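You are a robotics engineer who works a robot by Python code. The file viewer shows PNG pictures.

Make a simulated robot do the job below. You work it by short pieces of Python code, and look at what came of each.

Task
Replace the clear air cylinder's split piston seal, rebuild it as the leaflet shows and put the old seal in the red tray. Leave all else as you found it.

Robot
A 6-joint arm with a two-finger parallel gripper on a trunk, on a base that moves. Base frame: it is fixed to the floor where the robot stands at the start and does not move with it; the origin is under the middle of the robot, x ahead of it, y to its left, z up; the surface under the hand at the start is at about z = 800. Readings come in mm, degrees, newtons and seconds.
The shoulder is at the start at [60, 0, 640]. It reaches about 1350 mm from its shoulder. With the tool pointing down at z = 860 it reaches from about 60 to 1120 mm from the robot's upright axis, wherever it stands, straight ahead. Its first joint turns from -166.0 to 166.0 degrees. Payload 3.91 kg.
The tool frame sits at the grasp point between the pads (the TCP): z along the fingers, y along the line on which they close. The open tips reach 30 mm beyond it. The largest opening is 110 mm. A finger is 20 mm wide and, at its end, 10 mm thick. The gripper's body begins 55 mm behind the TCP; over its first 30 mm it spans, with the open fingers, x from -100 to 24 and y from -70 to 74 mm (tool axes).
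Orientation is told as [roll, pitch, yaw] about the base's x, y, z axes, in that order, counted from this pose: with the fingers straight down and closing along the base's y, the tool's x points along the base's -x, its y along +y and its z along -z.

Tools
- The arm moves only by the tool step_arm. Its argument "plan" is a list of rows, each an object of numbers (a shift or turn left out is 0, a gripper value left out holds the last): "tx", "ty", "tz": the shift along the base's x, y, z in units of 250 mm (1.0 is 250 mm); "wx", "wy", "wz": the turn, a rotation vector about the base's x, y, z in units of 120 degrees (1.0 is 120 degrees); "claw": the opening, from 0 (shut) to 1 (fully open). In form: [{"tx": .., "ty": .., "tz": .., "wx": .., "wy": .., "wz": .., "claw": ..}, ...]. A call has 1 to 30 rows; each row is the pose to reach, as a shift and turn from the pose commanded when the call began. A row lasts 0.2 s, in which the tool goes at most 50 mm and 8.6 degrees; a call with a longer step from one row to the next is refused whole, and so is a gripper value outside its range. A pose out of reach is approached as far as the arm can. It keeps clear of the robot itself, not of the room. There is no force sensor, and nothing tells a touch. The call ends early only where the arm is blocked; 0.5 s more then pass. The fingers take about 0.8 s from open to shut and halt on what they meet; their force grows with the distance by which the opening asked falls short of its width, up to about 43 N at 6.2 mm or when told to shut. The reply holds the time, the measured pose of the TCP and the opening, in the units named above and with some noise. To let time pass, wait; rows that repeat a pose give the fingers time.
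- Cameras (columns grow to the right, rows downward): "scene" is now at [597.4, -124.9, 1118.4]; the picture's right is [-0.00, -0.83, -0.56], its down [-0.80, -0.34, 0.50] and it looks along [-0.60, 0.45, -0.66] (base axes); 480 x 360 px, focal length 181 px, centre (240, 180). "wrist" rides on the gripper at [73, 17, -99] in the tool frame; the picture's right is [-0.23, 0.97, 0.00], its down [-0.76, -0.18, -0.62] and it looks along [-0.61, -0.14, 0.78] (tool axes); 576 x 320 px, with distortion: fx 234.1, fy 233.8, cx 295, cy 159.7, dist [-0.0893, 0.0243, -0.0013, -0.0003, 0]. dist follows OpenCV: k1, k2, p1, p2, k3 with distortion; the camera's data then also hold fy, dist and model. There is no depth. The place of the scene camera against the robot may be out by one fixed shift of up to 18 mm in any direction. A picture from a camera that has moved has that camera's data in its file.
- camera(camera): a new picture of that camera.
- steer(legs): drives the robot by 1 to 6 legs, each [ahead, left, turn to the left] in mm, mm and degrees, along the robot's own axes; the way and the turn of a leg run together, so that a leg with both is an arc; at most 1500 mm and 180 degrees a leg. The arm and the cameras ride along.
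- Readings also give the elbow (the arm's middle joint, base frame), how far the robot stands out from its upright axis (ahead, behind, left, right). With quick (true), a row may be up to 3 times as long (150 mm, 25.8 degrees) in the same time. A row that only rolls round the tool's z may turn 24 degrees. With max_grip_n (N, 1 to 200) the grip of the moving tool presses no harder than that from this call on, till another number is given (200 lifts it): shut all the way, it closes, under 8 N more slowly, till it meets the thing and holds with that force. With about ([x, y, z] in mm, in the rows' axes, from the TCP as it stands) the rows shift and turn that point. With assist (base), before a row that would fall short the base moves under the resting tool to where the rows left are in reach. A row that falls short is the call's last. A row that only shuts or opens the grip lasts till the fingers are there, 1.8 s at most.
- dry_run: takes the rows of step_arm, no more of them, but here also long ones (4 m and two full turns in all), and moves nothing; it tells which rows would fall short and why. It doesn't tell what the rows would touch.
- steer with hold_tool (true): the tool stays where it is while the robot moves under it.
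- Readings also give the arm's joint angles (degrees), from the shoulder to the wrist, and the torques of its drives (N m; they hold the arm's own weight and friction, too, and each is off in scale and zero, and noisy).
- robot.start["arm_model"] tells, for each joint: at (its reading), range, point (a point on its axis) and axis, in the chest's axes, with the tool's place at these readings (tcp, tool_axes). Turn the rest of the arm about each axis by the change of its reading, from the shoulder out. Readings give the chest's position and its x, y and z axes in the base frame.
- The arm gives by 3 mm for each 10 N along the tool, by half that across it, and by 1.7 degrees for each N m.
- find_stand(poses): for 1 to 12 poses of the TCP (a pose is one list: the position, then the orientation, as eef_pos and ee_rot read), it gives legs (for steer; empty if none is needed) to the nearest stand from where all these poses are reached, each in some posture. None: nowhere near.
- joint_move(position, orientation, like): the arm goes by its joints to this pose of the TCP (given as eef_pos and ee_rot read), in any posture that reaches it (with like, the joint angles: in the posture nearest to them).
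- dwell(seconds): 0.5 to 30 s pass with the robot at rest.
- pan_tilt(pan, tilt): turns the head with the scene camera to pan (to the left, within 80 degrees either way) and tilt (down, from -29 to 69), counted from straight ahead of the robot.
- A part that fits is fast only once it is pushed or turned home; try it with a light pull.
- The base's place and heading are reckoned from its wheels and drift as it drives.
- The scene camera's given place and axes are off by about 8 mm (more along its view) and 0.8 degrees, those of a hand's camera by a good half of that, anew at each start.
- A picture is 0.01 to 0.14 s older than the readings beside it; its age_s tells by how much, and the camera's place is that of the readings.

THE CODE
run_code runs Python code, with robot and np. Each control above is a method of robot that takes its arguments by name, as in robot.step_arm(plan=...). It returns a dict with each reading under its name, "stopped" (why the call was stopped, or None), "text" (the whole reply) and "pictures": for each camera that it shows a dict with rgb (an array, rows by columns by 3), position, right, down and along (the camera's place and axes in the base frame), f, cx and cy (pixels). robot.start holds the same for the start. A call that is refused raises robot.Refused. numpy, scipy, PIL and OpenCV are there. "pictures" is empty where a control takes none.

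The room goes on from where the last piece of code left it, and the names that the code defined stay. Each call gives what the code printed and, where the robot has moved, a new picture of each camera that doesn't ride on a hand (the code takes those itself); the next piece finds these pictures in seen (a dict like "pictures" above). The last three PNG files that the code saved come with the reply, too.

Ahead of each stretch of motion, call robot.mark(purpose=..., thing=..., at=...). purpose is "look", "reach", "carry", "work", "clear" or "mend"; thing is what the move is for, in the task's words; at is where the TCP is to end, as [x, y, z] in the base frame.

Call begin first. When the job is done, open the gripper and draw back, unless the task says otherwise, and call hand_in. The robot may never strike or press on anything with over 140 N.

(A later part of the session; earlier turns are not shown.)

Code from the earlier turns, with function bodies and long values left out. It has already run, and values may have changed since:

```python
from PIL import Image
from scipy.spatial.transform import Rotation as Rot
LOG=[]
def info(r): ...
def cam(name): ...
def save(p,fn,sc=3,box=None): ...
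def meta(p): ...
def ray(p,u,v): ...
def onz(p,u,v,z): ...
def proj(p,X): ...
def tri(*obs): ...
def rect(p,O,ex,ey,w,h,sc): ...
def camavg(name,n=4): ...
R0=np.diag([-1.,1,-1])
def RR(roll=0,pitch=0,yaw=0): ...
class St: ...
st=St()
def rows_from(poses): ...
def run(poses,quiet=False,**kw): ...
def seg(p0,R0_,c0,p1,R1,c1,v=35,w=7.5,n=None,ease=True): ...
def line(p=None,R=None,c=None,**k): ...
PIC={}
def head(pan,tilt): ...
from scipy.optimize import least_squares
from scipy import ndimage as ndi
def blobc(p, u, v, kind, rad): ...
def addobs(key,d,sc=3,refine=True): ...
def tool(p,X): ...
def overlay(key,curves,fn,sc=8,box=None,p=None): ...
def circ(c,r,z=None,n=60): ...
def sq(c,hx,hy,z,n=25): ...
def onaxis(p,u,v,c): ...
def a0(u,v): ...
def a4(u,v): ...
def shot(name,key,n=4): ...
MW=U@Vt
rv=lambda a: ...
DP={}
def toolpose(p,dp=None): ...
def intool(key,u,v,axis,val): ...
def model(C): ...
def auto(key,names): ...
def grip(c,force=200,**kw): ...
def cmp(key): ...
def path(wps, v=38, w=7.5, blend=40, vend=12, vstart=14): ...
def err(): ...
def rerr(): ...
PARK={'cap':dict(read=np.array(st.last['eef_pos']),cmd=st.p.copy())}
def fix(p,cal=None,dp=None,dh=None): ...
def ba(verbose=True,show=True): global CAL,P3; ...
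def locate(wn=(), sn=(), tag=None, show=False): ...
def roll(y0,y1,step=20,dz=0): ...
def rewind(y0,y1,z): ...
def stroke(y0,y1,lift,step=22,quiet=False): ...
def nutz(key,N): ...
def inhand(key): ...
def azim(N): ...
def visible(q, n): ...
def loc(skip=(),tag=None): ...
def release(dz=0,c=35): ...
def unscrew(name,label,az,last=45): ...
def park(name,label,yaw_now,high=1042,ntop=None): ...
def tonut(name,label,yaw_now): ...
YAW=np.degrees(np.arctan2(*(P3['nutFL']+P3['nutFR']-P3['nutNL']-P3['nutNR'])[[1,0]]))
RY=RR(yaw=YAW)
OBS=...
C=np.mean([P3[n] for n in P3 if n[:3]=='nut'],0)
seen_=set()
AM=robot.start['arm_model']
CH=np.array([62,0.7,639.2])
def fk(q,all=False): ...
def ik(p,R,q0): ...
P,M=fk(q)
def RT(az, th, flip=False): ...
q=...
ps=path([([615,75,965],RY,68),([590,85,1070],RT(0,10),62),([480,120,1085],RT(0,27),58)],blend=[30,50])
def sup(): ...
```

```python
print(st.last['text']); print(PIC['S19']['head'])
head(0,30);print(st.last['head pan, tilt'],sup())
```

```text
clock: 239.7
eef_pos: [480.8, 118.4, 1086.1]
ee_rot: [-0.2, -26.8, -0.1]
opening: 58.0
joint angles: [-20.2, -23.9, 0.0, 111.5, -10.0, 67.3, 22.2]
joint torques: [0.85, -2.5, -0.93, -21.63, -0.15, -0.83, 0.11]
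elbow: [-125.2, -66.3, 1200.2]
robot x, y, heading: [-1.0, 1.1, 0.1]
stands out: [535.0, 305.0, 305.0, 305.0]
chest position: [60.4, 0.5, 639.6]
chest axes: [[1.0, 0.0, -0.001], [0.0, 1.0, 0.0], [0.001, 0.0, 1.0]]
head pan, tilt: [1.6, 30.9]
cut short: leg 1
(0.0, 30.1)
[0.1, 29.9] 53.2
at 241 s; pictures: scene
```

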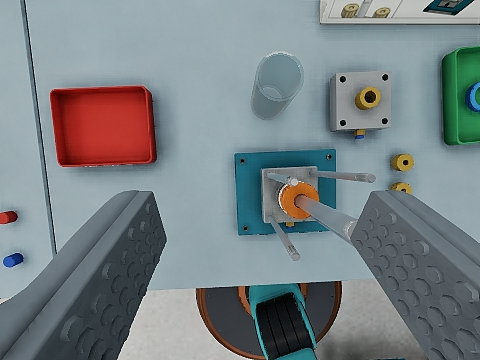

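```python
def boxpts(lo,hi,d=4):
    g=[np.linspace(a,b,max(2,int(np.ceil((b-a)/d))+1)) for a,b in zip(lo,hi)]
    P=np.stack(np.meshgrid(*g,indexing='ij'),-1).reshape(-1,3)
    m=np.zeros(len(P),bool)
    for i in range(3): m|=np.isclose(P[:,i],lo[i])|np.isclose(P[:,i],hi[i])
    return P[m]
_body=np.r_[boxpts([-24,-55,55],[24,55,85],2.5),boxpts([-30,-60,85],[30,60,150]),boxpts([-45,-45,150],[45,45,250],8)]
_head=boxpts([-20,-31,-88],[38,31,-18])
_cam=(boxpts([-18,-13,-25],[18,13,0])@MW.T)+[-75,23,102.5]
def handpts(op,hd):
    o=op/2;F_=[]
    for s_ in (1,-1):
        F_+=[boxpts([-10,o,-30],[10,o+10,0],2)*[1,s_,1],boxpts([-10,o,0],[10,o+15,55],2.5)*[1,s_,1],boxpts([-14,o-2,48],[14,o+19,60],3)*[1,s_,1]]
    H=(rv([hd[0],0,0])*rv([0,hd[1],0])).apply(_head)+[85.4,0,130]
    return dict(finger=np.vstack(F_),body=_body,head=H,cam=_cam)
def dcyl(P,c,r,z0,z1):
    a=np.hypot(P[:,0]-c[0],P[:,1]-c[1])-r;b=np.maximum(z0-P[:,2],P[:,2]-z1)
    return np.where((a>0)&(b>0),np.hypot(a,b),np.maximum(a,b))
def dbox(P,c,h,z0,z1,yaw=0):
    L=RR(yaw=-yaw).apply(P-[c[0],c[1],(z0+z1)/2]);q=np.abs(L)-[h[0],h[1],(z1-z0)/2]
    return np.linalg.norm(np.maximum(q,0),axis=1)+np.minimum(q.max(1),0)
OBST={n:(lambda P,n=n:dcyl(P,P3[n],4,834,961)) for n in ('tieNL','tieNR','tieFL','tieFR')}
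OBST.update(rod=lambda P:dcyl(P,C,8,850,992),block=lambda P:dbox(P,C,(43,43),800,834,YAW),plate=lambda P:dbox(P,C,(66,86),800,815,YAW),
 table=lambda P:dbox(P,(300+450+0,-5),(450,1500),760,800,YAW),tube=lambda P:dcyl(P,(613.5,74.5),28,800,892),headblk=lambda P:dbox(P,(610,-70),(43,43),800,836,YAW),
 leaflet=lambda P:np.where((P[:,1]<5)&(P[:,1]>-440)&(P[:,2]<1110),-(P[:,0]-735)*.868+(P[:,2]-805)*.497,99))
def clear(poses,hd,lim=12):
    best={}
    for p,R,c in poses:
        for n,H in handpts(c,hd).items():
            P=R.apply(H)+p
            for m,f in OBST.items():
                d=f(P).min()
                if d<lim and d<best.get((n,m),99): best[(n,m)]=round(float(d),1)
    return best
AZ=YAW-45; U=np.array([np.cos(np.radians(AZ)),np.sin(np.radians(AZ)),0]); V=np.array([-U[1],U[0],0])
CORNER=np.array([-9.5,0,-30])
def tcp_for(xy,z,R,c=0):
    u=R.apply([0,0,-1]);u[2]=0;u/=np.linalg.norm(u)
    return np.r_[xy[0],xy[1],z]+c*u-R.apply(CORNER)
for th in (55,57,59):
  for z in (851,870):
    R=RT(AZ,th);print(th,z,clear([(tcp_for(C,z,R,0),R,56)],(60,22)))
# refit with the overview picture
k='S19';DP.pop(PIC[k]['aid'],None);auto(k,['holeFL','holeFR','holeNL'])
OBS+=[(k,'tieFL',880/3,541/3,.6),(k,'tieFR',1113/3,529/3,.6),(k,'tieNL',886/3,765/3,.6),(k,'pkFR',1216/3,484/3,.5),(k,'leafL',960/3,67/3,.7),
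      ('W18','pkFR',291/3,88/3,.5),('W18','tieFL',705/3,132/3,.6),('W18','ring',289/3,281/3,.7),('W18','leafL',744/3,293/3,.7),('W18','leafR',284/3,406/3,.7)]
for n,a,b in [('hdNR',(1154,359),(462,178)),('hdNL',(1029,365),(567,142)),('hdFR',(1156,228),(542,259)),('hdFL',(1028,233),(637,230))]:
    OBS+=[(k,n,a[0]/3,a[1]/3,.5),('W18',n,b[0]/3,b[1]/3,.5)]
ba()
q=fix(PIC[k])
for uv in [(152,266),(436,253),(457,484),(176,497)]: print('red rim',onz(q,uv[0]/3,uv[1]/3,822))
for uv in [(440,867),(1040,833)]: print('front edge',onz(q,uv[0]/3,uv[1]/3,800))
for uv in [(62,0),(160,750)]: print('left edge',onz(q,uv[0]/3,uv[1]/3,800))
```

```text
55 851 {('finger', 'tieNR'): 4.2, ('finger', 'tieFL'): 4.3, ('body', 'tieNL'): 0.1}
55 870 {('finger', 'tieNR'): 4.2, ('finger', 'tieFL'): 4.3, ('body', 'tieNL'): 0.1}
57 851 {('finger', 'tieNR'): 4.2, ('finger', 'tieFL'): 4.3, ('body', 'tieNL'): 2.7}
57 870 {('finger', 'tieNR'): 4.2, ('finger', 'tieFL'): 4.3, ('body', 'tieNL'): 2.7}
59 851 {('finger', 'tieNR'): 4.2, ('finger', 'tieFL'): 4.3, ('body', 'tieNL'): 5.3}
59 870 {('finger', 'tieNR'): 4.2, ('finger', 'tieFL'): 4.3, ('body', 'tieNL'): 5.3}
S19 holeFL d -0.3 -0.4
S19 holeFR d -0.1 -0.4
S19 holeNL d -0.1 -0.1
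  res S7 ring [0.03 1.23]
  fing S8 -1 -1 [-1.47 -0.38]
  fing S14 -1 1 [1.9  1.47]
  fing S14 1 -1 [-2.07  0.78]
  fing W6 -1 -1 [ 2.51 -0.5 ]
  fing W6 1 -1 [1.54 1.  ]
cost 36.01414882053762 384
cal [-1.94  7.06  3.65 -0.04 -0.09 -0.28 -1.04  0.77 -0.19  0.16 -0.11  0.02 -0.35 -1.75 -6.16 -1.3   0.73  0.18  0.39 -6.65  7.66 -2.86]
sd  [0.38 0.35 0.39 0.09 0.11 0.12 1.16 0.69 1.45 0.21 0.15 0.15 1.14 0.68 0.52 0.14 0.21 0.06 0.14 0.18 0.15 1.43]
pose 0 [-0.37  0.27 -0.13 -0.    0.02 -0.01]
pose 1 [-0.04  0.56  0.27 -0.06  0.06 -0.07]
pose 2 [-0.3  -0.69 -0.05  0.04 -0.01  0.01]
pose 4 [ 0.23 -0.26 -0.54  0.07 -0.04 -0.01]
pose 7 [ 1.16  0.04  0.63  0.02 -0.02 -0.02]
pose 10 [-0.05  1.31 -0.06  0.03  0.02  0.14]
pose 72 [ 0.34 -0.29 -0.02 -0.12  0.04  0.01]
pose 86 [-0.55 -0.38 -0.04  0.03 -0.01 -0.02]
hdFL [640.3  -36.47 826.01] [2.38 2.14 3.79]
hdFR [ 642.69 -101.9   826.35] [2.41 2.87 3.76]
hdNL [574.87 -40.05 825.27] [1.49 1.82 3.14]
hdNR [ 578.21 -106.65  823.75] [1.57 2.47 3.2 ]
holeFL [516.73 116.8  813.18] [0.55 0.59 0.72]
holeFR [522.7  -25.97 813.18] [0.47 0.46 0.71]
holeNL [404.01 112.1  813.21] [0.59 0.64 0.73]
holeNR [409.79 -30.59 813.16] [0.46 0.45 0.71]
l3 [ 868.78 -216.54 1037.62] [3.21 1.46 2.1 ]
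l4 [ 868.17 -316.4  1037.65] [3.68 3.37 2.3 ]
leafL [735.63  -8.71 804.45] [1.09 0.95 1.38]
leafR [ 736.36 -424.89  805.44] [1.74 2.76 2.68]
nutFL [494.65  77.15 961.88] [0.41 0.46 0.41]
nutFR [497.34  11.83 961.82] [0.36 0.4  0.39]
nutNL [429.31  74.53 961.79] [0.4  0.47 0.39]
nutNR [431.88   9.19 961.91] [0.36 0.42 0.39]
pkFL [ 465.89 -149.56  816.92] [0.75 1.65 1.85]
pkFR [ 513.1  -150.5   816.53] [0.73 1.64 1.82]
pkNL [ 372.36 -148.66  816.79] [0.88 1.38 1.68]
pkNR [ 417.2  -149.94  816.6 ] [0.82 1.48 1.73]
ring [ 620.43 -278.69  809.38] [1.11 1.32 1.73]
tcorner [ 316.72 -460.47  802.55] [1.93 5.62 4.91]
tieFL [494.85  77.48 960.82] [0.47 0.49 0.51]
tieFR [497.65  11.95 960.78] [0.45 0.52 0.53]
tieNL [429.5   74.76 960.77] [0.54 0.5  0.51]
tieNR [431.97   9.55 960.86] [0.52 0.51 0.52]
red rim [625.35 407.96 822.  ]
red rim [631.88 264.6  822.  ]
red rim [514.75 258.88 822.  ]
red rim [508.58 405.46 822.  ]
front edge [287.23 288.81 800.  ]
front edge [303.87 -72.5  800.  ]
left edge [769.19 464.76 800.  ]
left edge [361.4  448.09 800.  ]
at 241 s; pictures: none, as the robot has not moved
```

```python
C=np.mean([P3[n] for n in P3 if n[:3] in('nut','tie')],0);print(C)
R59=RT(AZ,59); BIAS=np.array([1.3,1.0,-1.3])
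ps=path([(tcp_for(C,1040,R59)+[0,10,5],RT(AZ+5,55),58),(tcp_for(C,1005,R59,-1)+BIAS,R59,58)],blend=25)
print(len(ps),clear(ps,(0,30),25)); print(robot.dry_run(plan=rows_from(ps))['text'])
r=run(ps); t=loc()
def stack(): return [circ(P3[n],3.2,n=16) for n in P3 if n[:3]=='tie']+[circ(C,6.5,992),circ(C,23.5,883)]+[circ(P3[n],3.5,n=12) for n in P3 if n[:4]=='hole']
overlay(st.W,stack(),'a.png',3);overlay(st.S,stack(),'b.png',3)
```

```text
[463.39  43.31 961.33]
11 {('finger', 'rod'): 22.4}
every row is in reach
cmd [ 448.65   59.1  1027.29] [  0.   -59.   -42.68] 58 -> meas [447.1, 57.4, 1031.1] [0.5, -59.0, -42.8] open 58.0 t 243.3 
   q [-34.5, -27.8, 0.0, 127.8, -60.6, 73.6, 92.3] tau [1.31, 2.69, -1.42, -21.18, -0.95, -0.24, 0.08]
true [ 448.02   56.65 1031.12] [  0.5  -59.08 -42.83] dp [ 0.92 -0.75  0.02] [('SholeFL', 0.2)]
at 243 s; pictures: scene, a.png, b.png
```

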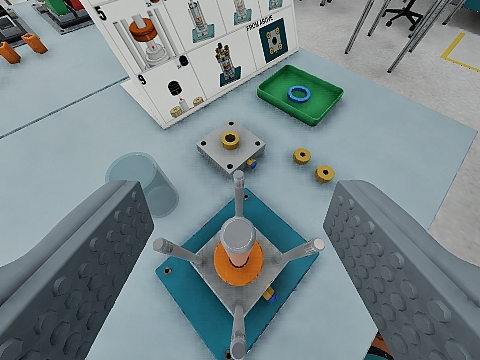

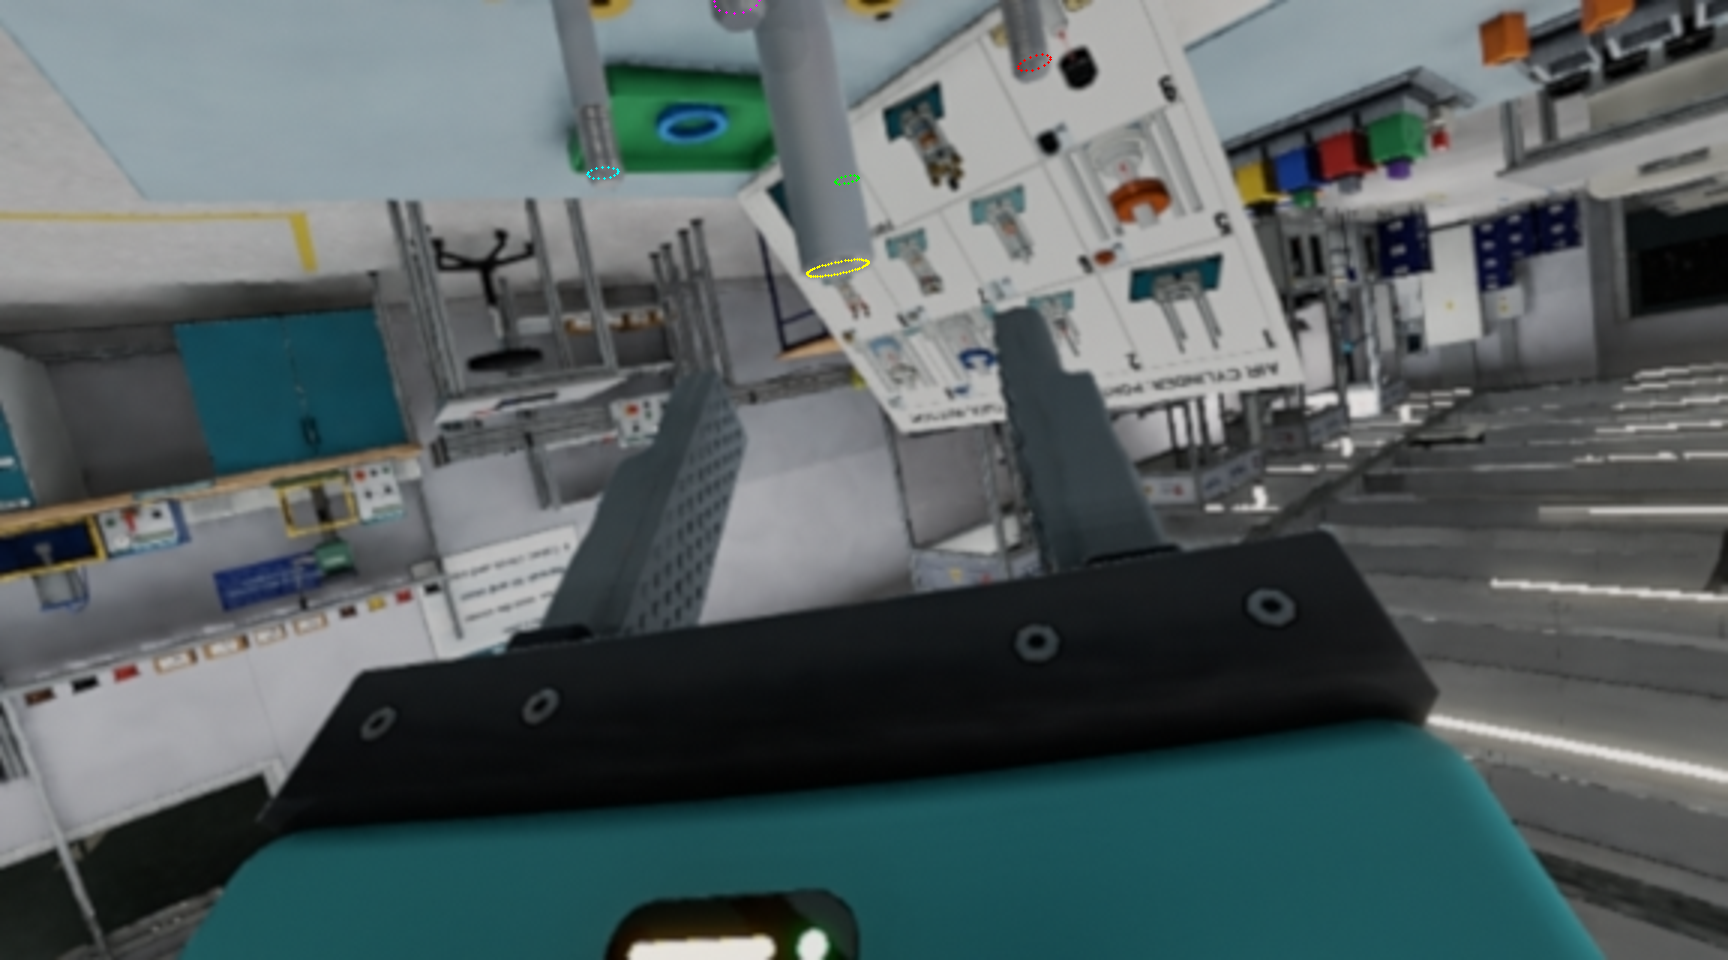

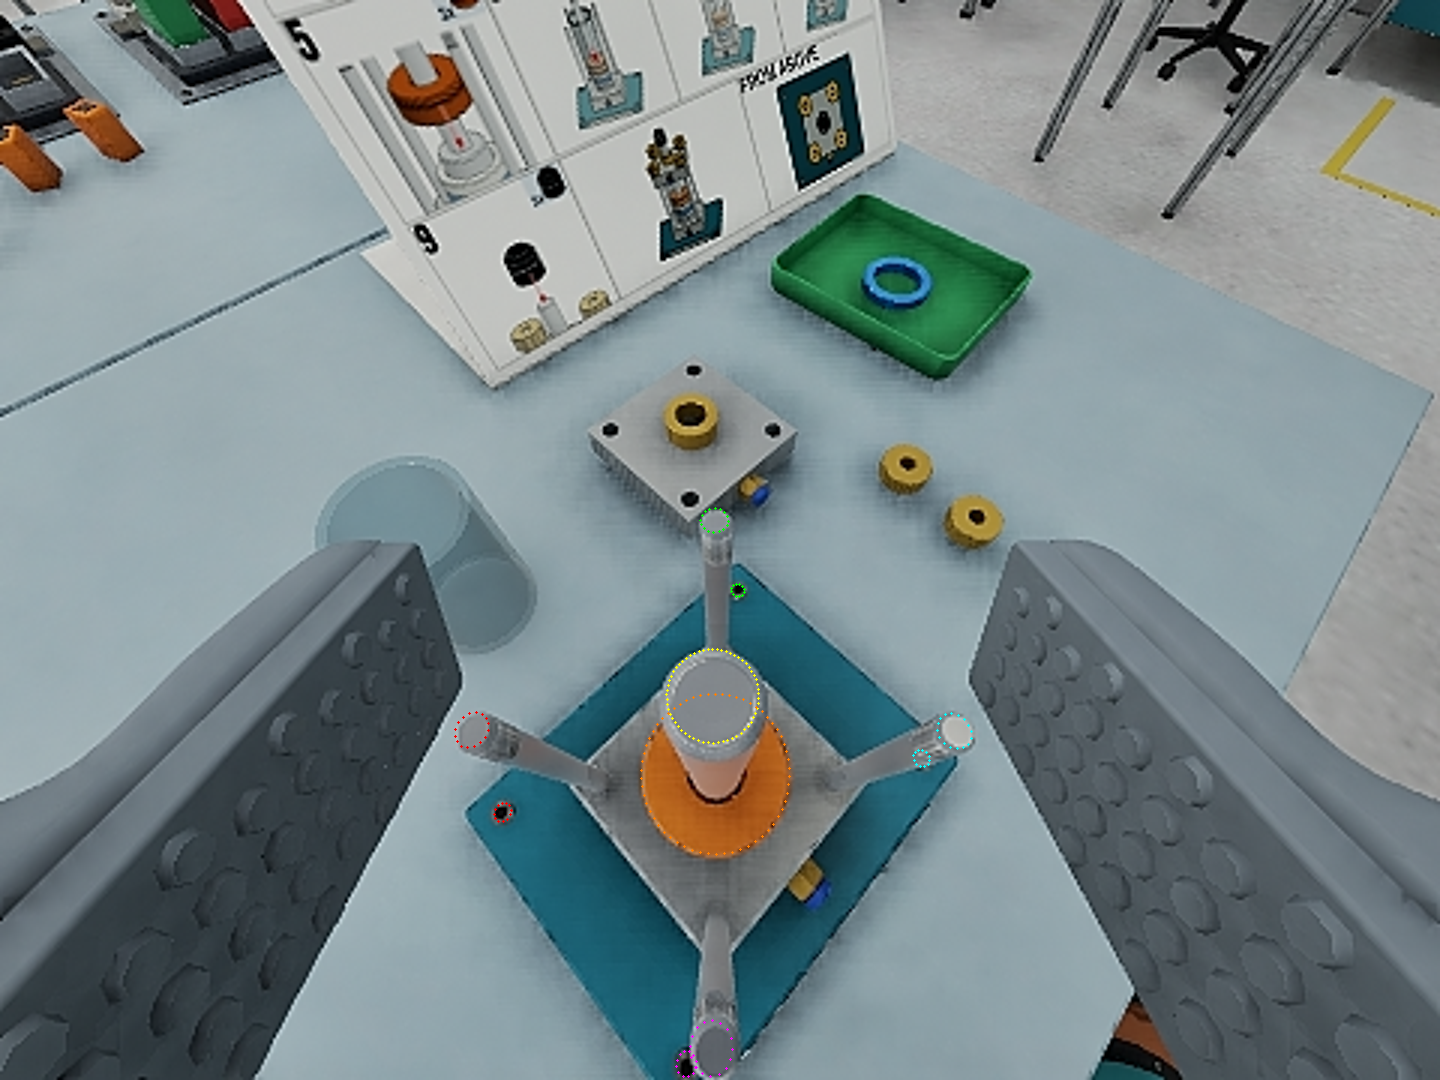

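```python
k=st.S;auto(k,['holeFL','holeFR'])
OBS+=[(k,n,u/3,v/3,.5) for n,(u,v) in dict(tieFL=(472,731),tieFR=(715,521),tieNR=(956,734),tieNL=(714,1050),pkFR=(907,464),pkFL=(976,517),hdNR=(773,430),hdNL=(689,499),hdFL=(610,430),hdFR=(693,370),ring=(897,280),leafL=(493,387),tcorner=(1432,395)).items()]
OBS+=[(st.W,n,u/3,v/3,.7) for n,(u,v) in dict(tieFL=(1034,65),tieNR=(603,175),ring=(693,127),leafR=(738,200)).items()]
ba(show=False)
C=np.mean([P3[n] for n in P3 if n[:3] in('nut','tie')],0);print(C,P3['ring'])
t,Rt=toolpose(PIC[st.S]);print('corner',t+Rt.apply(CORNER),'rod top',onz(fix(PIC[st.S]),713/3,697/3,992),'orange',onz(fix(PIC[st.S]),716/3,774/3,883))
def steer_to(pt,Rt_,t=None,Rt=None,gain=1.0):
    # command that should bring the true pose to (pt,Rt_), given the present offset between command and true pose
    t=st.t if t is None else t; Rt=st.tR if Rt is None else Rt
    return np.array(pt)+(st.p-t)*gain, Rot.from_rotvec((st.R*Rt.inv()).as_rotvec()*gain)*Rt_
st.t,st.tR=t,Rt
head(60,20);print(st.last['head pan, tilt'],st.last['text'][-60:])
p,R=steer_to(tcp_for(C,884,R59,-.5),R59,gain=.8)
ps=line(p,R,57,v=22);print(clear([(a+t-st.p,b,c) for a,b,c in ps],(60,20)))
r=run(ps)
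W=shot('wrist','W20',6)
def rods(): return [np.stack([P3[n][0]+s_*4*V[0]+0*np.arange(26),P3[n][1]+s_*4*V[1]+0*np.arange(26),np.linspace(835,960,26)],1) for n in P3 if n[:3]=='tie' for s_ in (-1,1)]
overlay('W20',[np.vstack(rods()),np.vstack([circ(C,24,z) for z in (849,859,868,883)]),sq(C,42,42,834),np.vstack([circ(P3[n],3.5,n=12) for n in P3 if n[:4]=='hole'])],'a.png',5,(130,0,450,220))
```

```text
S_87 holeFL d 0.0 0.2
S_87 holeFR d -2.3 0.1
  res S7 ring [0.26 1.16]
  res S_87 holeFR [ 2.13 -0.03]
  res W_72 ring [0.05 1.2 ]
  res W_87 leafR [-0.14 -1.06]
  fing S8 -1 -1 [-1.46 -0.34]
  fing S14 -1 1 [1.91 1.49]
  fing S14 1 -1 [-1.93  0.79]
  fing W6 -1 -1 [ 2.49 -0.49]
  fing W6 1 -1 [1.51 1.04]
cost 48.2122872173391 430
cal [-1.98  7.04  3.63 -0.04 -0.07 -0.33 -1.56  1.06 -1.04  0.18 -0.09  0.06  0.18 -1.98 -6.   -1.28  0.76  0.18  0.4  -6.64  7.65 -1.98]
sd  [0.36 0.33 0.39 0.09 0.1  0.1  1.1  0.67 0.78 0.21 0.15 0.13 1.09 0.67 0.51 0.13 0.21 0.06 0.14 0.17 0.15 0.61]
pose 0 [-0.34  0.34 -0.08  0.01  0.02 -0.02]
pose 1 [-0.04  0.58  0.28 -0.05  0.05 -0.05]
pose 2 [-0.36 -0.64 -0.06  0.04 -0.01  0.02]
pose 4 [ 0.16 -0.23 -0.55  0.08 -0.04 -0.01]
pose 7 [ 1.26  0.    0.63  0.02 -0.02 -0.02]
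pose 10 [-0.13  1.35 -0.06  0.01  0.02  0.15]
pose 72 [ 0.2  -0.31  0.01 -0.11  0.03 -0.  ]
pose 86 [-0.98 -0.19  0.03  0.03 -0.03 -0.01]
pose 87 [ 0.52 -0.22 -0.14  0.01  0.03 -0.04]
nutFL [494.53  77.25 961.85] [0.39 0.43 0.41]
nutFR [497.29  11.92 961.79] [0.35 0.38 0.38]
nutNL [429.18  74.55 961.77] [0.39 0.44 0.38]
nutNR [431.83   9.21 961.89] [0.35 0.39 0.38]
tieFL [494.71  77.56 960.78] [0.42 0.42 0.45]
tieFR [497.55  11.95 960.75] [0.41 0.46 0.46]
tieNL [429.23  74.73 960.73] [0.44 0.42 0.45]
tieNR [431.64   9.48 960.79] [0.44 0.46 0.46]
[463.25  43.33 961.29] [ 620.48 -278.    811.18]
corner [ 463.05   43.21 1007.36] rod top [463.34  43.44 992.  ] orange [462.27  44.14 883.  ]
[60.0, 20.0] .0002], [0.0008, -0.0002, 1.0]]
head pan, tilt: [60.0, 20.0]
{('finger', 'tieNR'): 3.1, ('finger', 'tieFL'): 4.2, ('body', 'tieNL'): 5.7}
cmd [448.4   59.32 904.66] [ -0.37 -59.02 -42.57] 57.0 -> meas [444.8, 56.7, 907.7] [-0.8, -59.0, -42.1] open 56.9 t 247.2 
   q [-34.6, -24.8, 0.0, 139.2, -64.9, 67.6, 105.6] tau [0.19, -0.42, -1.06, -20.01, -0.84, 0.09, 0.02]
at 247 s; pictures: scene, a.png
```

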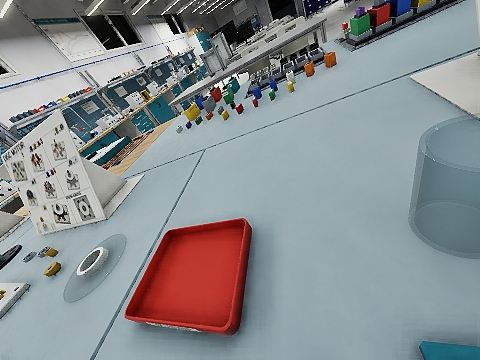

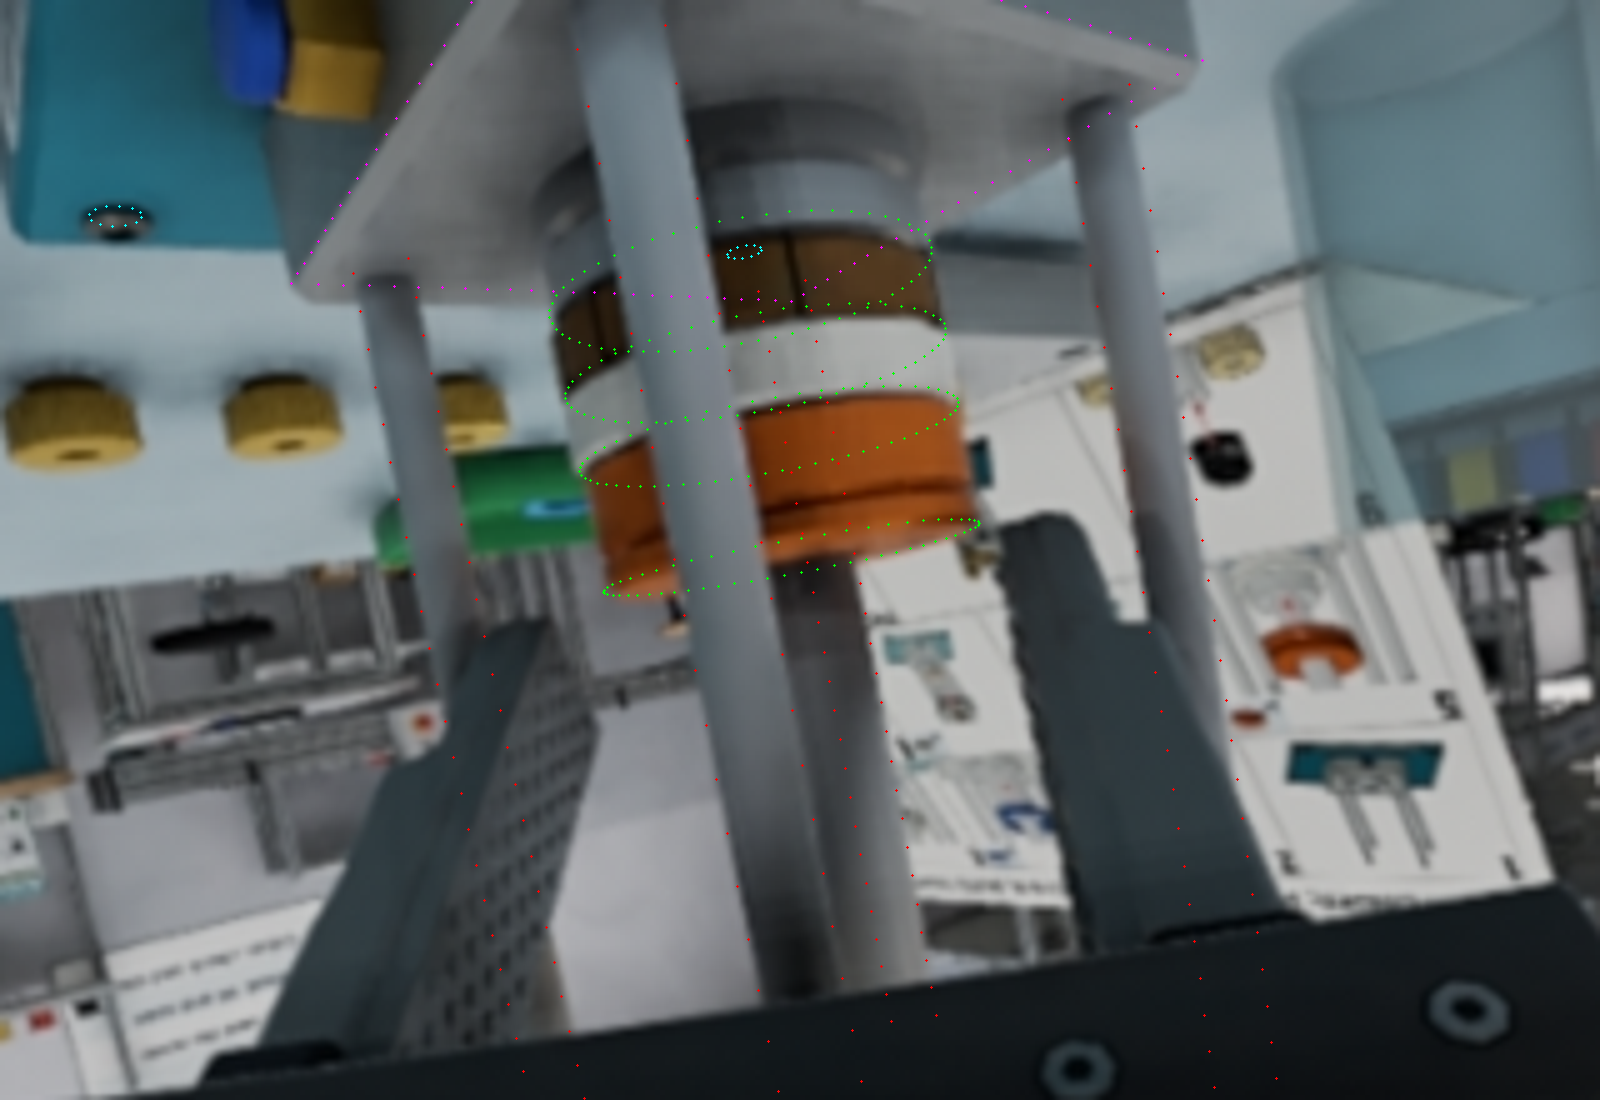

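```python
def hidden(q,X,own=None,extra=()):
    # which of the points X are hidden from camera q by the hand or the cylinder's parts
    o=q['position'];ts=np.linspace(0.04,0.98,70);P=(X[:,None]+(o-X)[:,None]*ts[None,:,None]).reshape(-1,3)
    t,R=q['T'];H=R.inv().apply(P-t);op=q['open']/2
    m=(abs(H[:,0])<13)&(abs(H[:,1])>op-3)&(abs(H[:,1])<op+np.where(H[:,2]>-3,18,13))&(H[:,2]>-33)&(H[:,2]<56)
    m|=(abs(H[:,0])<26)&(abs(H[:,1])<58)&(H[:,2]>53)
    for n in ('tieNL','tieNR','tieFL','tieFR'):
        if n!=own: m|=dcyl(P,P3[n],5.5,834,962)<0
    m|=dcyl(P,C,10.5,850,994)<0; m|=dcyl(P,C,27,836,885)<0
    if own!='block': m|=dbox(P,C,(42,42),800,833,YAW)<0
    if HELD: m|=dcyl(P,t+R.apply(CORNER),28,*(t+R.apply(CORNER))[2]+np.array([-6,17]))<0
    return m.reshape(len(X),-1).any(1)
HELD=False
def edgesearch(G,uv,nrm,rng):
    s_=np.arange(-rng,rng+.01,.25);pts=uv[:,None]+nrm[:,None]*s_[None,:,None]-.5
    I=np.stack([ndi.map_coordinates(G[...,c],[pts[...,1],pts[...,0]],order=3,prefilter=False,mode='nearest') for c in range(3)],-1)
    g=np.linalg.norm(np.gradient(I,axis=1),axis=2)*4; gw=g*np.exp(-(s_/(rng*1.1))**2/2)
    k=gw.argmax(1);k=np.clip(k,1,len(s_)-2);i=np.arange(len(k));a,b,c=g[i,k-1],g[i,k],g[i,k+1]
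    d=np.clip(.5*(a-c)/np.minimum(a-2*b+c,-1e-6),-1,1)
    return s_[k]+d*.25,b,(k>1)&(k<len(s_)-2)
def rodedges(q):
    X=[];T=[];grp=[]
    for n in ('tieNL','tieNR','tieFL','tieFR'):
        d=(P3[n]-q['position'])[:2];L=np.linalg.norm(d);d/=L;pp=np.array([-d[1],d[0]]);a=4/L
        for s_ in (-1,1):
            xy=P3[n][:2]+4*(s_*pp*np.sqrt(1-a*a)-d*a);x=np.c_[np.tile(xy,(28,1)),np.linspace(839,955,28)];x=x[~hidden(q,x,n)]
            X.append(x);T.append(np.tile([0,0,1.],(len(x),1)))
    return np.vstack(X),np.vstack(T)
def track(key,pts=(),show=False):
    p=PIC[key];G=np.stack([ndi.spline_filter(ndi.gaussian_filter(p['rgb'][...,c].astype(float),.5)) for c in range(3)],-1);x=np.zeros(6);h,w=G.shape[:2]
    for rng in (4.5,3,2):
        q=fix(p,dp=x);X,T=rodedges(q);uv=proj(q,X);ok=(uv[:,0]>5)&(uv[:,0]<w-5)&(uv[:,1]>3)&(uv[:,1]<h-5);X,T,uv=X[ok],T[ok],uv[ok]
        tg=proj(q,X+T)-uv;tg/=np.linalg.norm(tg,axis=1)[:,None];nr=np.c_[-tg[:,1],tg[:,0]]
        d,g,ok=edgesearch(G,uv,nr,rng);ok&=g>5;X,nr,tgt=X[ok],nr[ok],(uv+nr*d[:,None])[ok]
        def res(x):
            q=fix(p,dp=x);r=((proj(q,X)-tgt)*nr).sum(1)/.5
            return np.r_[r,np.ravel([(proj(q,P3[n])[0]-(u,v))/.5 for n,u,v in pts]),x/[.8,.8,.8,.12,.12,.12]]
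        so=least_squares(res,x,loss='cauchy');x=so.x
    DP[p['aid']]=x;st.t,st.tR=toolpose(p);cn=st.t+st.tR.apply(CORNER)
    print('true',st.t,st.tR.as_euler('xyz',degrees=True),'dp',x[:3],'n',len(X),'med',round(float(np.median(abs(so.fun[:len(X)]))*.5),2),'| corner u,v,z',np.array([(cn-C)@U,(cn-C)@V,cn[2]]))
    return cn
pts=[('holeNR',130+115/5,226/5),('pkNR',130+72/5,456/5),('pkFL',130+290/5,445/5),('ring',130+567/5,508/5)]
cn=track('W20',pts[:3])
def side(key,fn='a.png',zs=(850,860,868.5,883),extra=()):
    p=fix(PIC[key]);overlay(key,[rodedges(p)[0],np.vstack([circ(C,24,z) for z in zs]),sq(C,42,42,834),np.vstack([circ(P3[n],3.5,n=12) for n in P3 if n[:4]=='hole' or n[:2]=='pk'])]+list(extra),fn,5,(130,0,450,220))
    im=Image.open(fn).rotate(180);im.save(fn)
side('W20')
```

```text
true [444.12  57.38 907.11] [ -0.42 -59.05 -42.42] dp [-0.68  0.68 -0.59] n 88 med 0.24 | corner u,v,z [ -2.74  -2.76 883.53]
at 247 s; pictures: a.png
```

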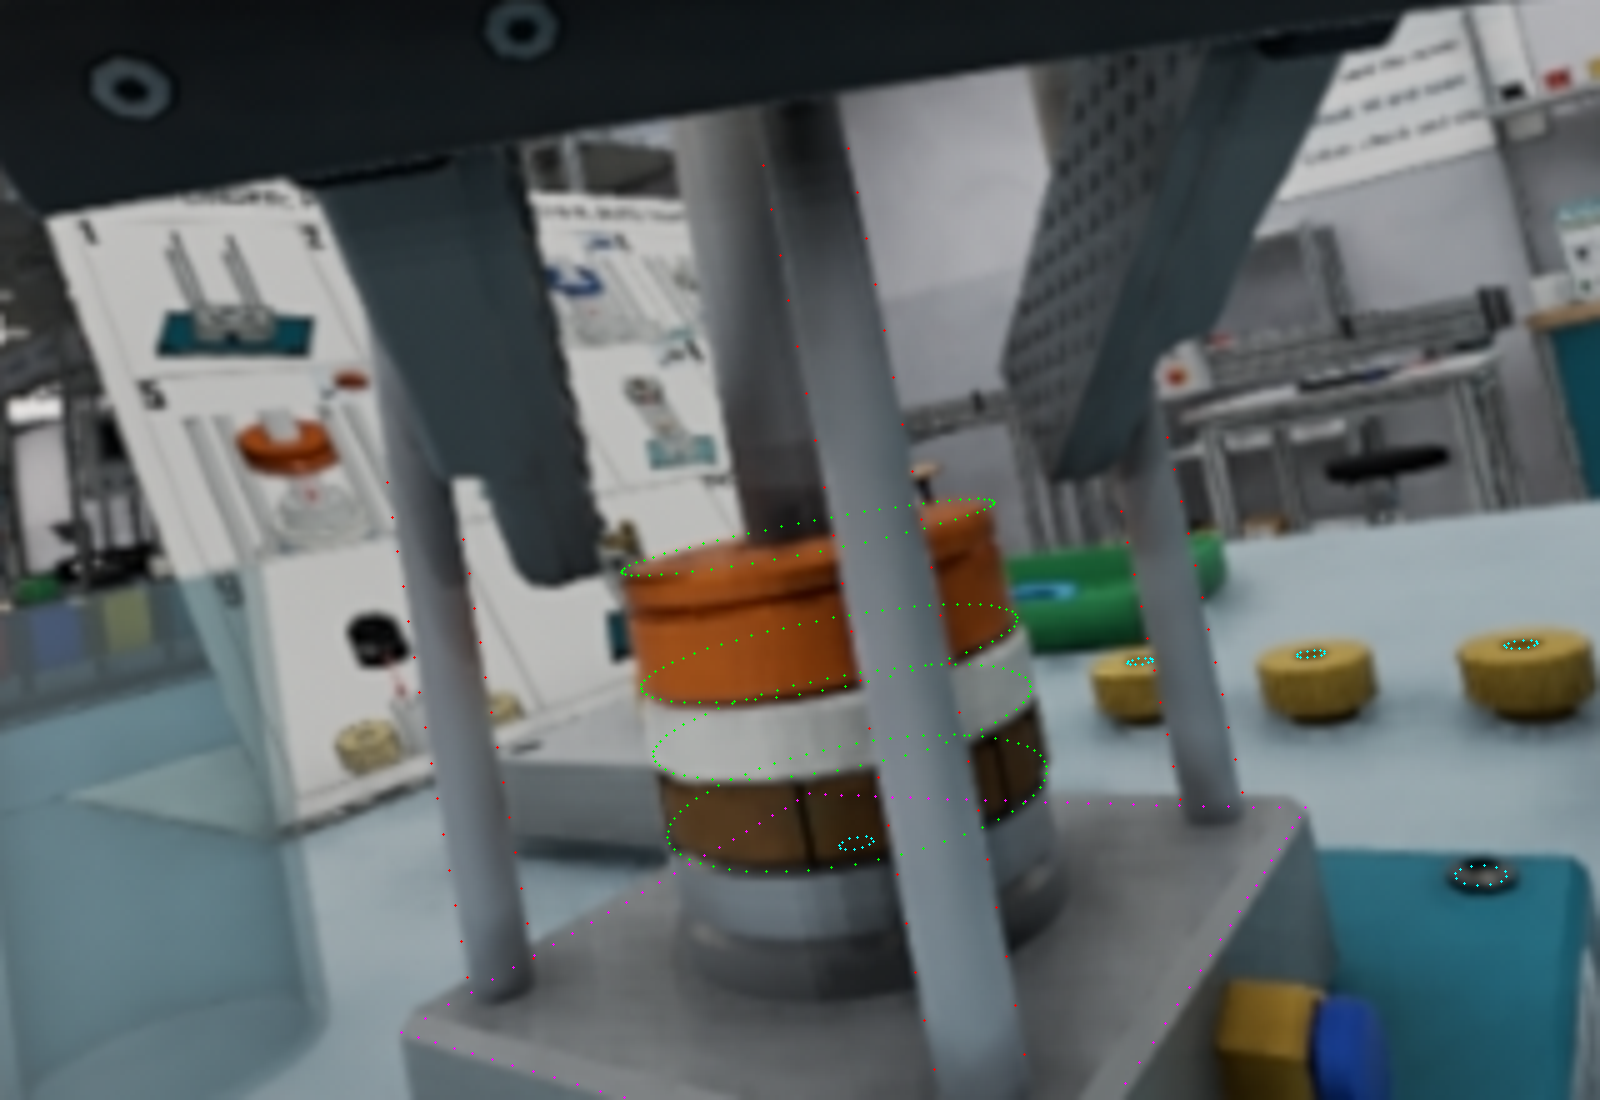

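```python
def wtrack(tag=None):
    key='T_'+(tag or str(len(LOG)));shot('wrist',key,4);st.W=key;return track(key)
def corner_to(u,v,z): return st.p+(np.r_[C[:2],z]+u*U+v*V)-(st.t+st.tR.apply(CORNER))
r=run(line(corner_to(-.3,0,871.5),c=55,v=5)); cn=wtrack(); side(st.W)
```

```text
cmd [452.06  59.7  892.63] [ -0.37 -59.02 -42.57] 55.0 -> meas [449.4, 59.5, 895.2] [-0.6, -58.8, -42.2] open 56.0 t 248.4 
   q [-34.6, -23.7, 0.0, 139.9, -65.5, 66.8, 107.2] tau [-0.21, 0.21, -0.77, -19.25, -0.71, -0.01, 0.11]
true [447.75  60.16 895.2 ] [ -0.41 -58.84 -42.49] dp [-1.65  0.66  0.  ] n 69 med 0.19 | corner u,v,z [ -2.04   1.72 871.55]
at 248 s; pictures: scene, a.png
```

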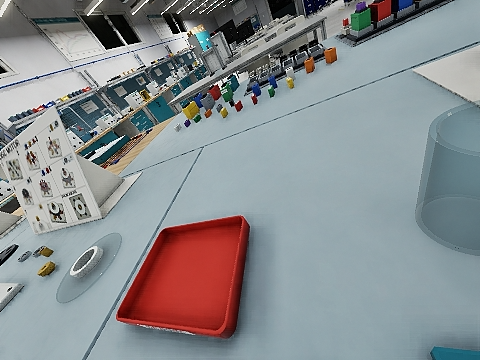

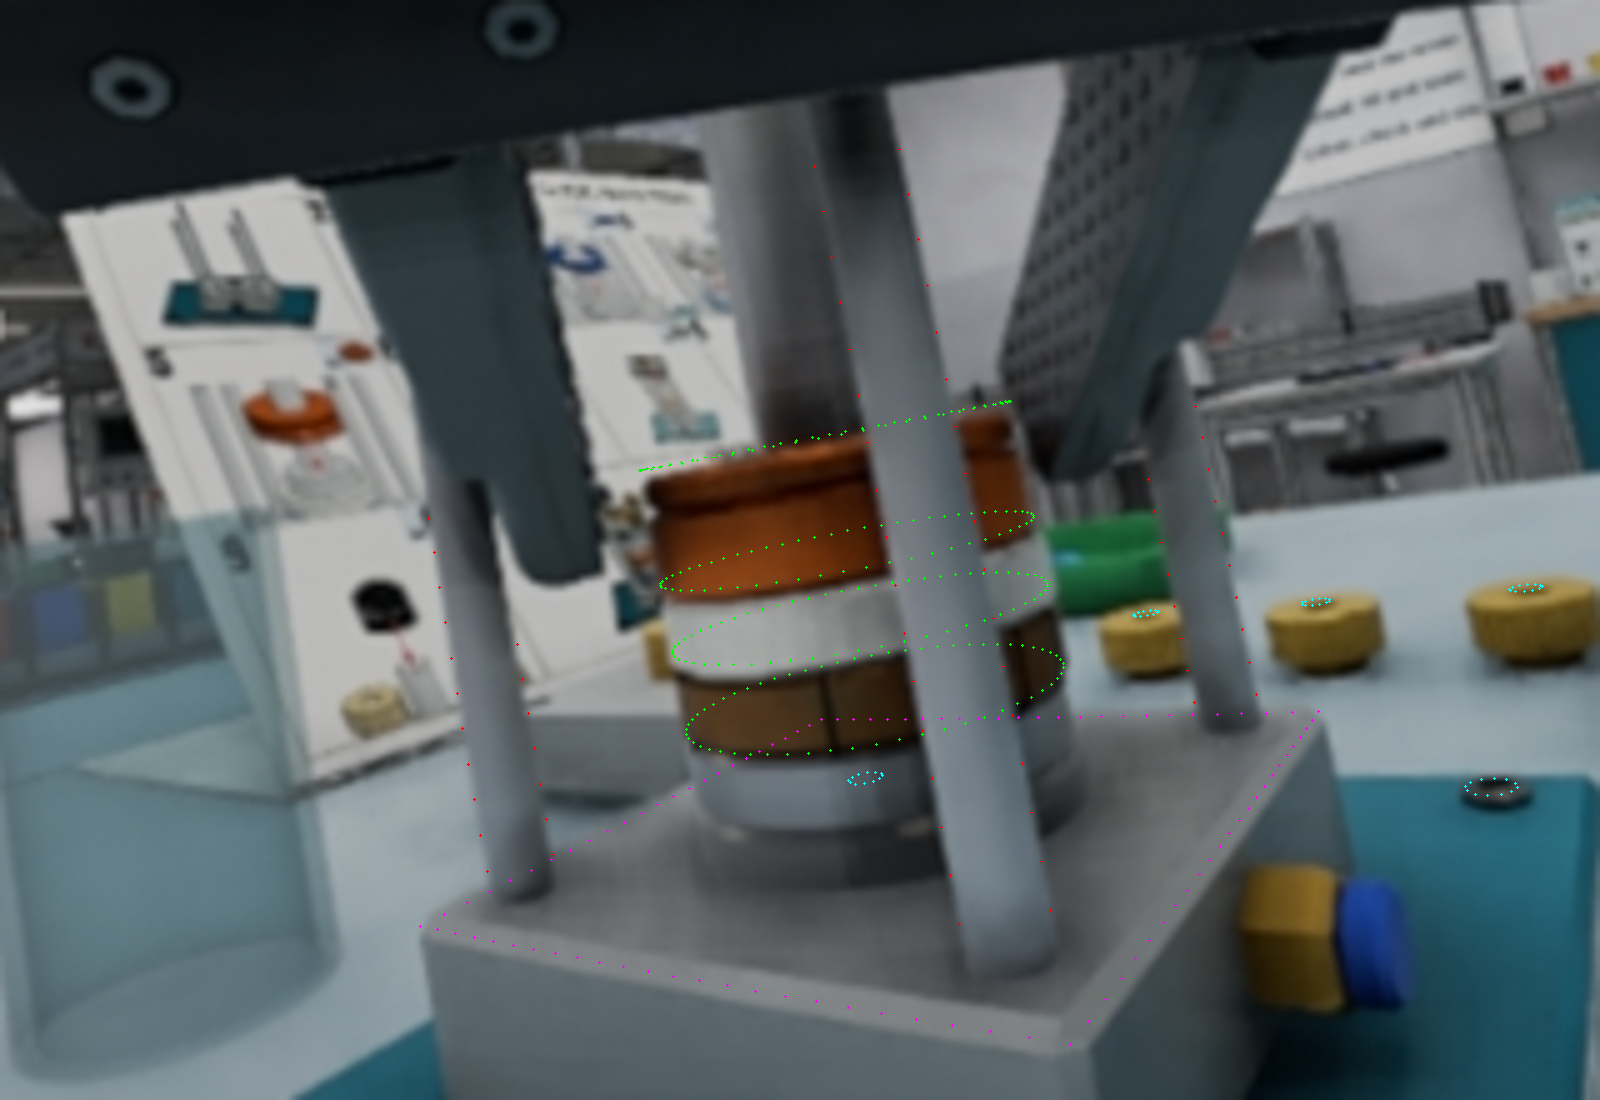

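```python
def blockedges(q,z=None):
    z=ZB if z is None else z; s_=np.linspace(-36,36,14);o=np.ones(14);Ry=RR(yaw=YAW)
    X=np.r_[np.c_[-42.8*o,s_,0*o],np.c_[s_,42.8*o,0*o]];T=np.r_[np.tile([0,1.,0],(14,1)),np.tile([1.,0,0],(14,1))]
    k=~((abs(X[:,1])<13)&(X[:,0]<-42));X=Ry.apply(X[k])+[C[0],C[1],z];T=Ry.apply(T[k]);k=~hidden(q,X,'block');return X[k],T[k]
def edgefit(key,X,T,rng=3):
    p=PIC[key];G=np.stack([ndi.spline_filter(ndi.gaussian_filter(p['rgb'][...,c].astype(float),.5)) for c in range(3)],-1);q=fix(p);uv=proj(q,X)
    k=(uv[:,1]>3);X,T,uv=X[k],T[k],uv[k];tg=proj(q,X+T)-uv;tg/=np.linalg.norm(tg,axis=1)[:,None];nr=np.c_[-tg[:,1],tg[:,0]]
    d,g,ok=edgesearch(G,uv,nr,rng);dz=((proj(q,X+[0,0,1])-uv)*nr).sum(1);return (d/dz)[ok]
ZB=832.
q=fix(PIC['W20']);print('W20',edgefit('W20',*blockedges(q)));q=fix(PIC[st.W]);print('now',edgefit(st.W,*blockedges(q),rng=4))
def arc(q,r,z,n=24):
    a0=np.arctan2(*(q['position']-C)[[1,0]]);a=a0+np.radians(np.linspace(-55,55,n));X=np.c_[C[0]+r*np.cos(a),C[1]+r*np.sin(a),np.full(n,z)];T=np.c_[-np.sin(a),np.cos(a),0*a]
    k=np.array([dcyl(x+(q['position']-x)*np.linspace(0,1,60)[:,None],P3['tieNL'],5.5,834,962).min()>0 for x in X]);return X[k],T[k]
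for key in ('W20',st.W):
    print(key,[round(z+float(np.median(edgefit(key,*arc(fix(PIC[key]),24,z),rng=4))),1) for z in (841.5,850,859.5,868)])
```

```text
W20 [2.04 1.98 2.13 2.03 2.  ]
now [-2.57  0.96  1.04  0.98  1.02  1.06  1.16  1.15  1.16  1.17  1.26  1.17  1.15  1.18  1.23  1.22  1.21  1.22  1.07  1.06  1.    1.23  1.13  1.05]
W20 [842.8, 849.4, 859.7, 867.8]
T_89 [841.9, 849.0, 858.6, 866.9]
at 248 s; pictures: none, as the robot has not moved
```

```python
ZB=834.0
_rodedges=rodedges
def rodedges(q):
    a,b=_rodedges(q);c,d=blockedges(q);return np.r_[a,c],np.r_[b,d]
track(st.W)
robot.mark(purpose='work',thing='orange piston cap',at=list(corner_to(-.3,0,880)))
p=corner_to(-.3,0.2,871.3)
r=run([(p,st.R,53),(p,st.R,0)]); cn=wtrack('orangegrip'); ORG=dict(cn=cn.copy(),cmd=st.p.copy(),R=st.R)
r=run(line(st.p+[0,0,8],v=3)); cn=wtrack(); side(st.W)
```

```text
true [447.81  60.08 895.96] [ -0.4  -58.92 -42.5 ] dp [-1.59  0.58  0.76] n 94 med 0.18 | corner u,v,z [ -1.91   1.7  872.34]
cmd [452.23  57.5  891.59] [ -0.37 -59.02 -42.57] 0 -> meas [448.5, 58.1, 894.2] [-0.7, -59.3, -42.1] open 46.9 t 249.4 
   q [-34.5, -23.8, 0.0, 140.0, -65.9, 66.9, 107.4] tau [1.89, 1.98, -0.53, -16.82, -0.49, 0.14, 0.16]
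true [447.22  59.26 895.57] [ -0.64 -59.32 -42.3 ] dp [-1.28  1.16  1.37] n 101 med 0.19 | corner u,v,z [ -1.63   0.65 872.09]
cmd [452.23  57.5  899.59] [ -0.37 -59.02 -42.57] 0.0 -> meas [449.4, 56.6, 900.4] [-0.6, -59.0, -42.2] open 46.9 t 250.6 
   q [-34.0, -24.1, 0.0, 139.5, -65.5, 66.7, 106.3] tau [1.16, -0.53, -1.25, -21.96, -2.09, 0.59, 0.4]
true [448.89  56.99 900.86] [ -0.46 -59.07 -42.46] dp [-0.51  0.39  0.46] n 106 med 0.21 | corner u,v,z [  1.04   0.16 877.29]
at 251 s; pictures: scene, a.png
```

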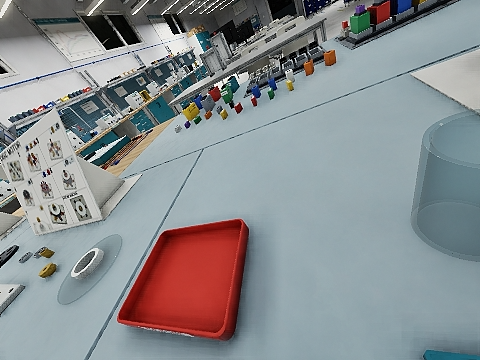

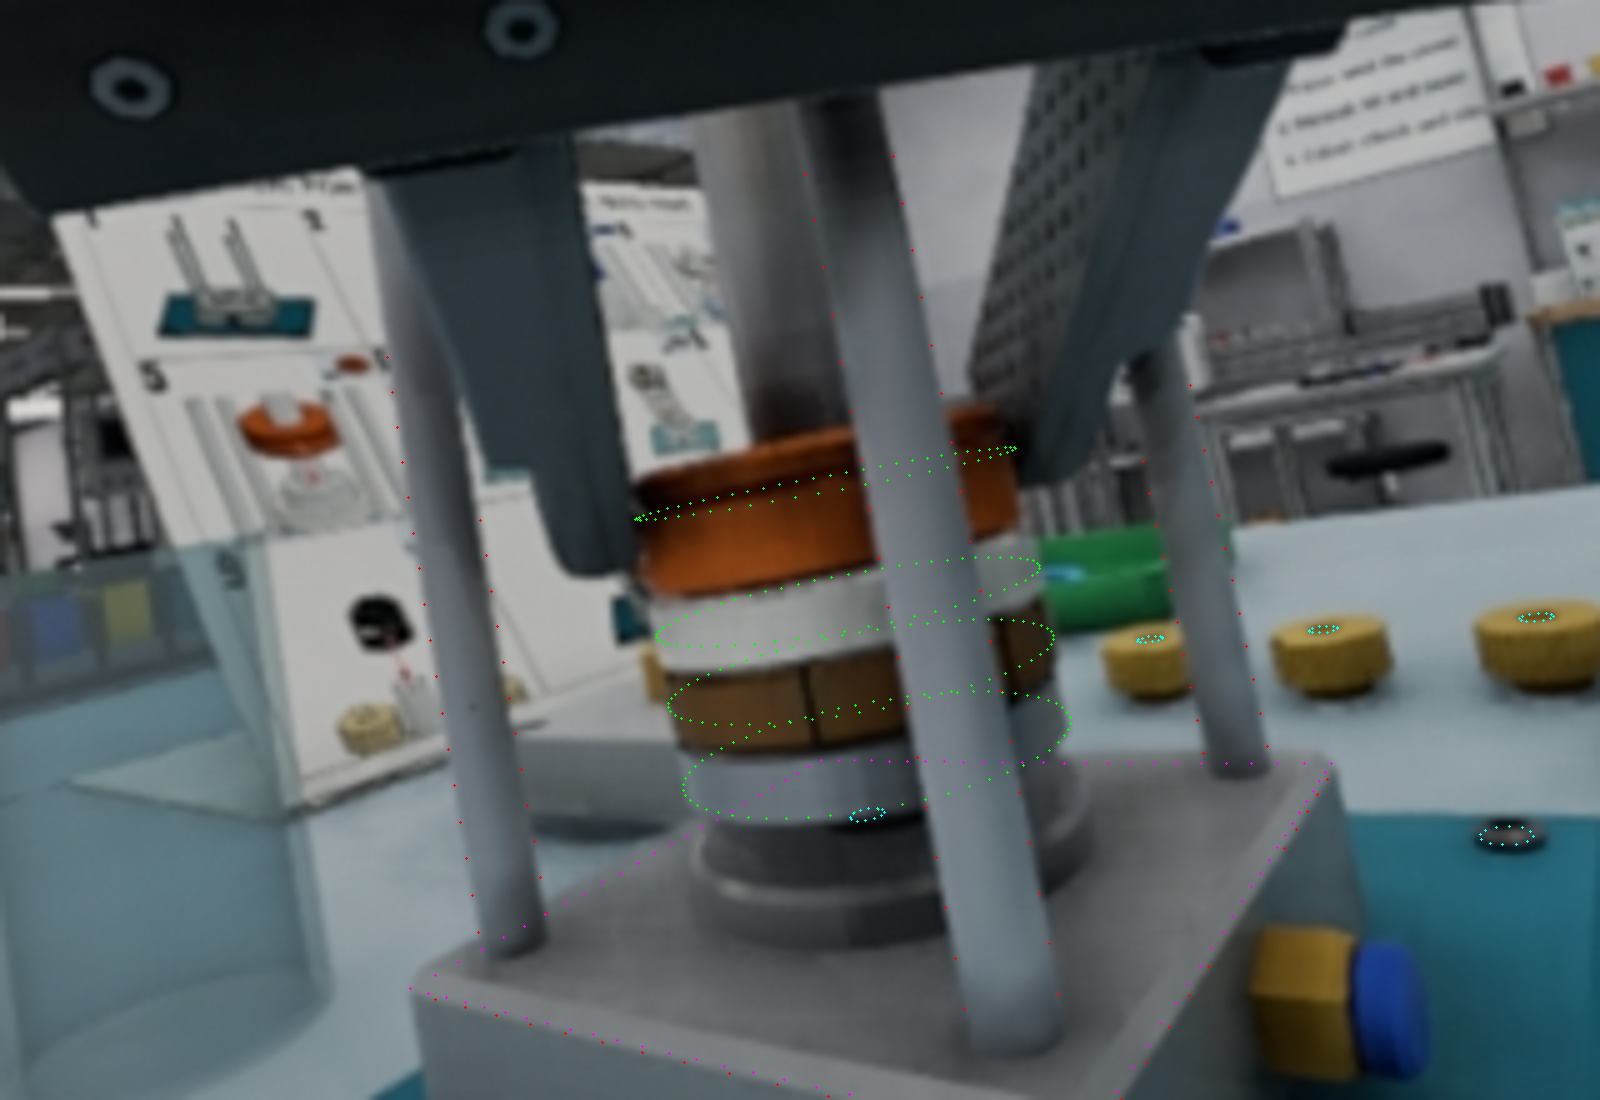

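```python
cv=[circ(C,24,z,n=90) for z in (842.8,849.6,859.6,867.8,882.5)]
overlay('S4',cv,'a.png',20,(268,228,318,280))
ims=[]
for key,box in (('S1',(60,40,135,95)),('S2',(85,105,140,145)),('S1',(195,40,250,95)),('S1',(300,10,400,100))):
    im=Image.fromarray(PIC[key]['rgb']).crop(box);s_=600/im.height;ims.append(np.array(im.resize((int(im.width*s_),600),Image.LANCZOS)))
w=max(ims[0].shape[1]+ims[1].shape[1],ims[2].shape[1]+ims[3].shape[1]);o=np.zeros((1200,w,3),np.uint8)
a=np.hstack(ims[:2]);b=np.hstack(ims[2:]);o[:600,:a.shape[1]]=a;o[600:,:b.shape[1]]=b;Image.fromarray(o).save('b.png')
Image.fromarray(PIC[st.W]['rgb']).crop((225,15,335,145)).rotate(180).resize((1100,1300),Image.BICUBIC).save('c.png')
```

```text
at 251 s; pictures: a.png, b.png, c.png
```

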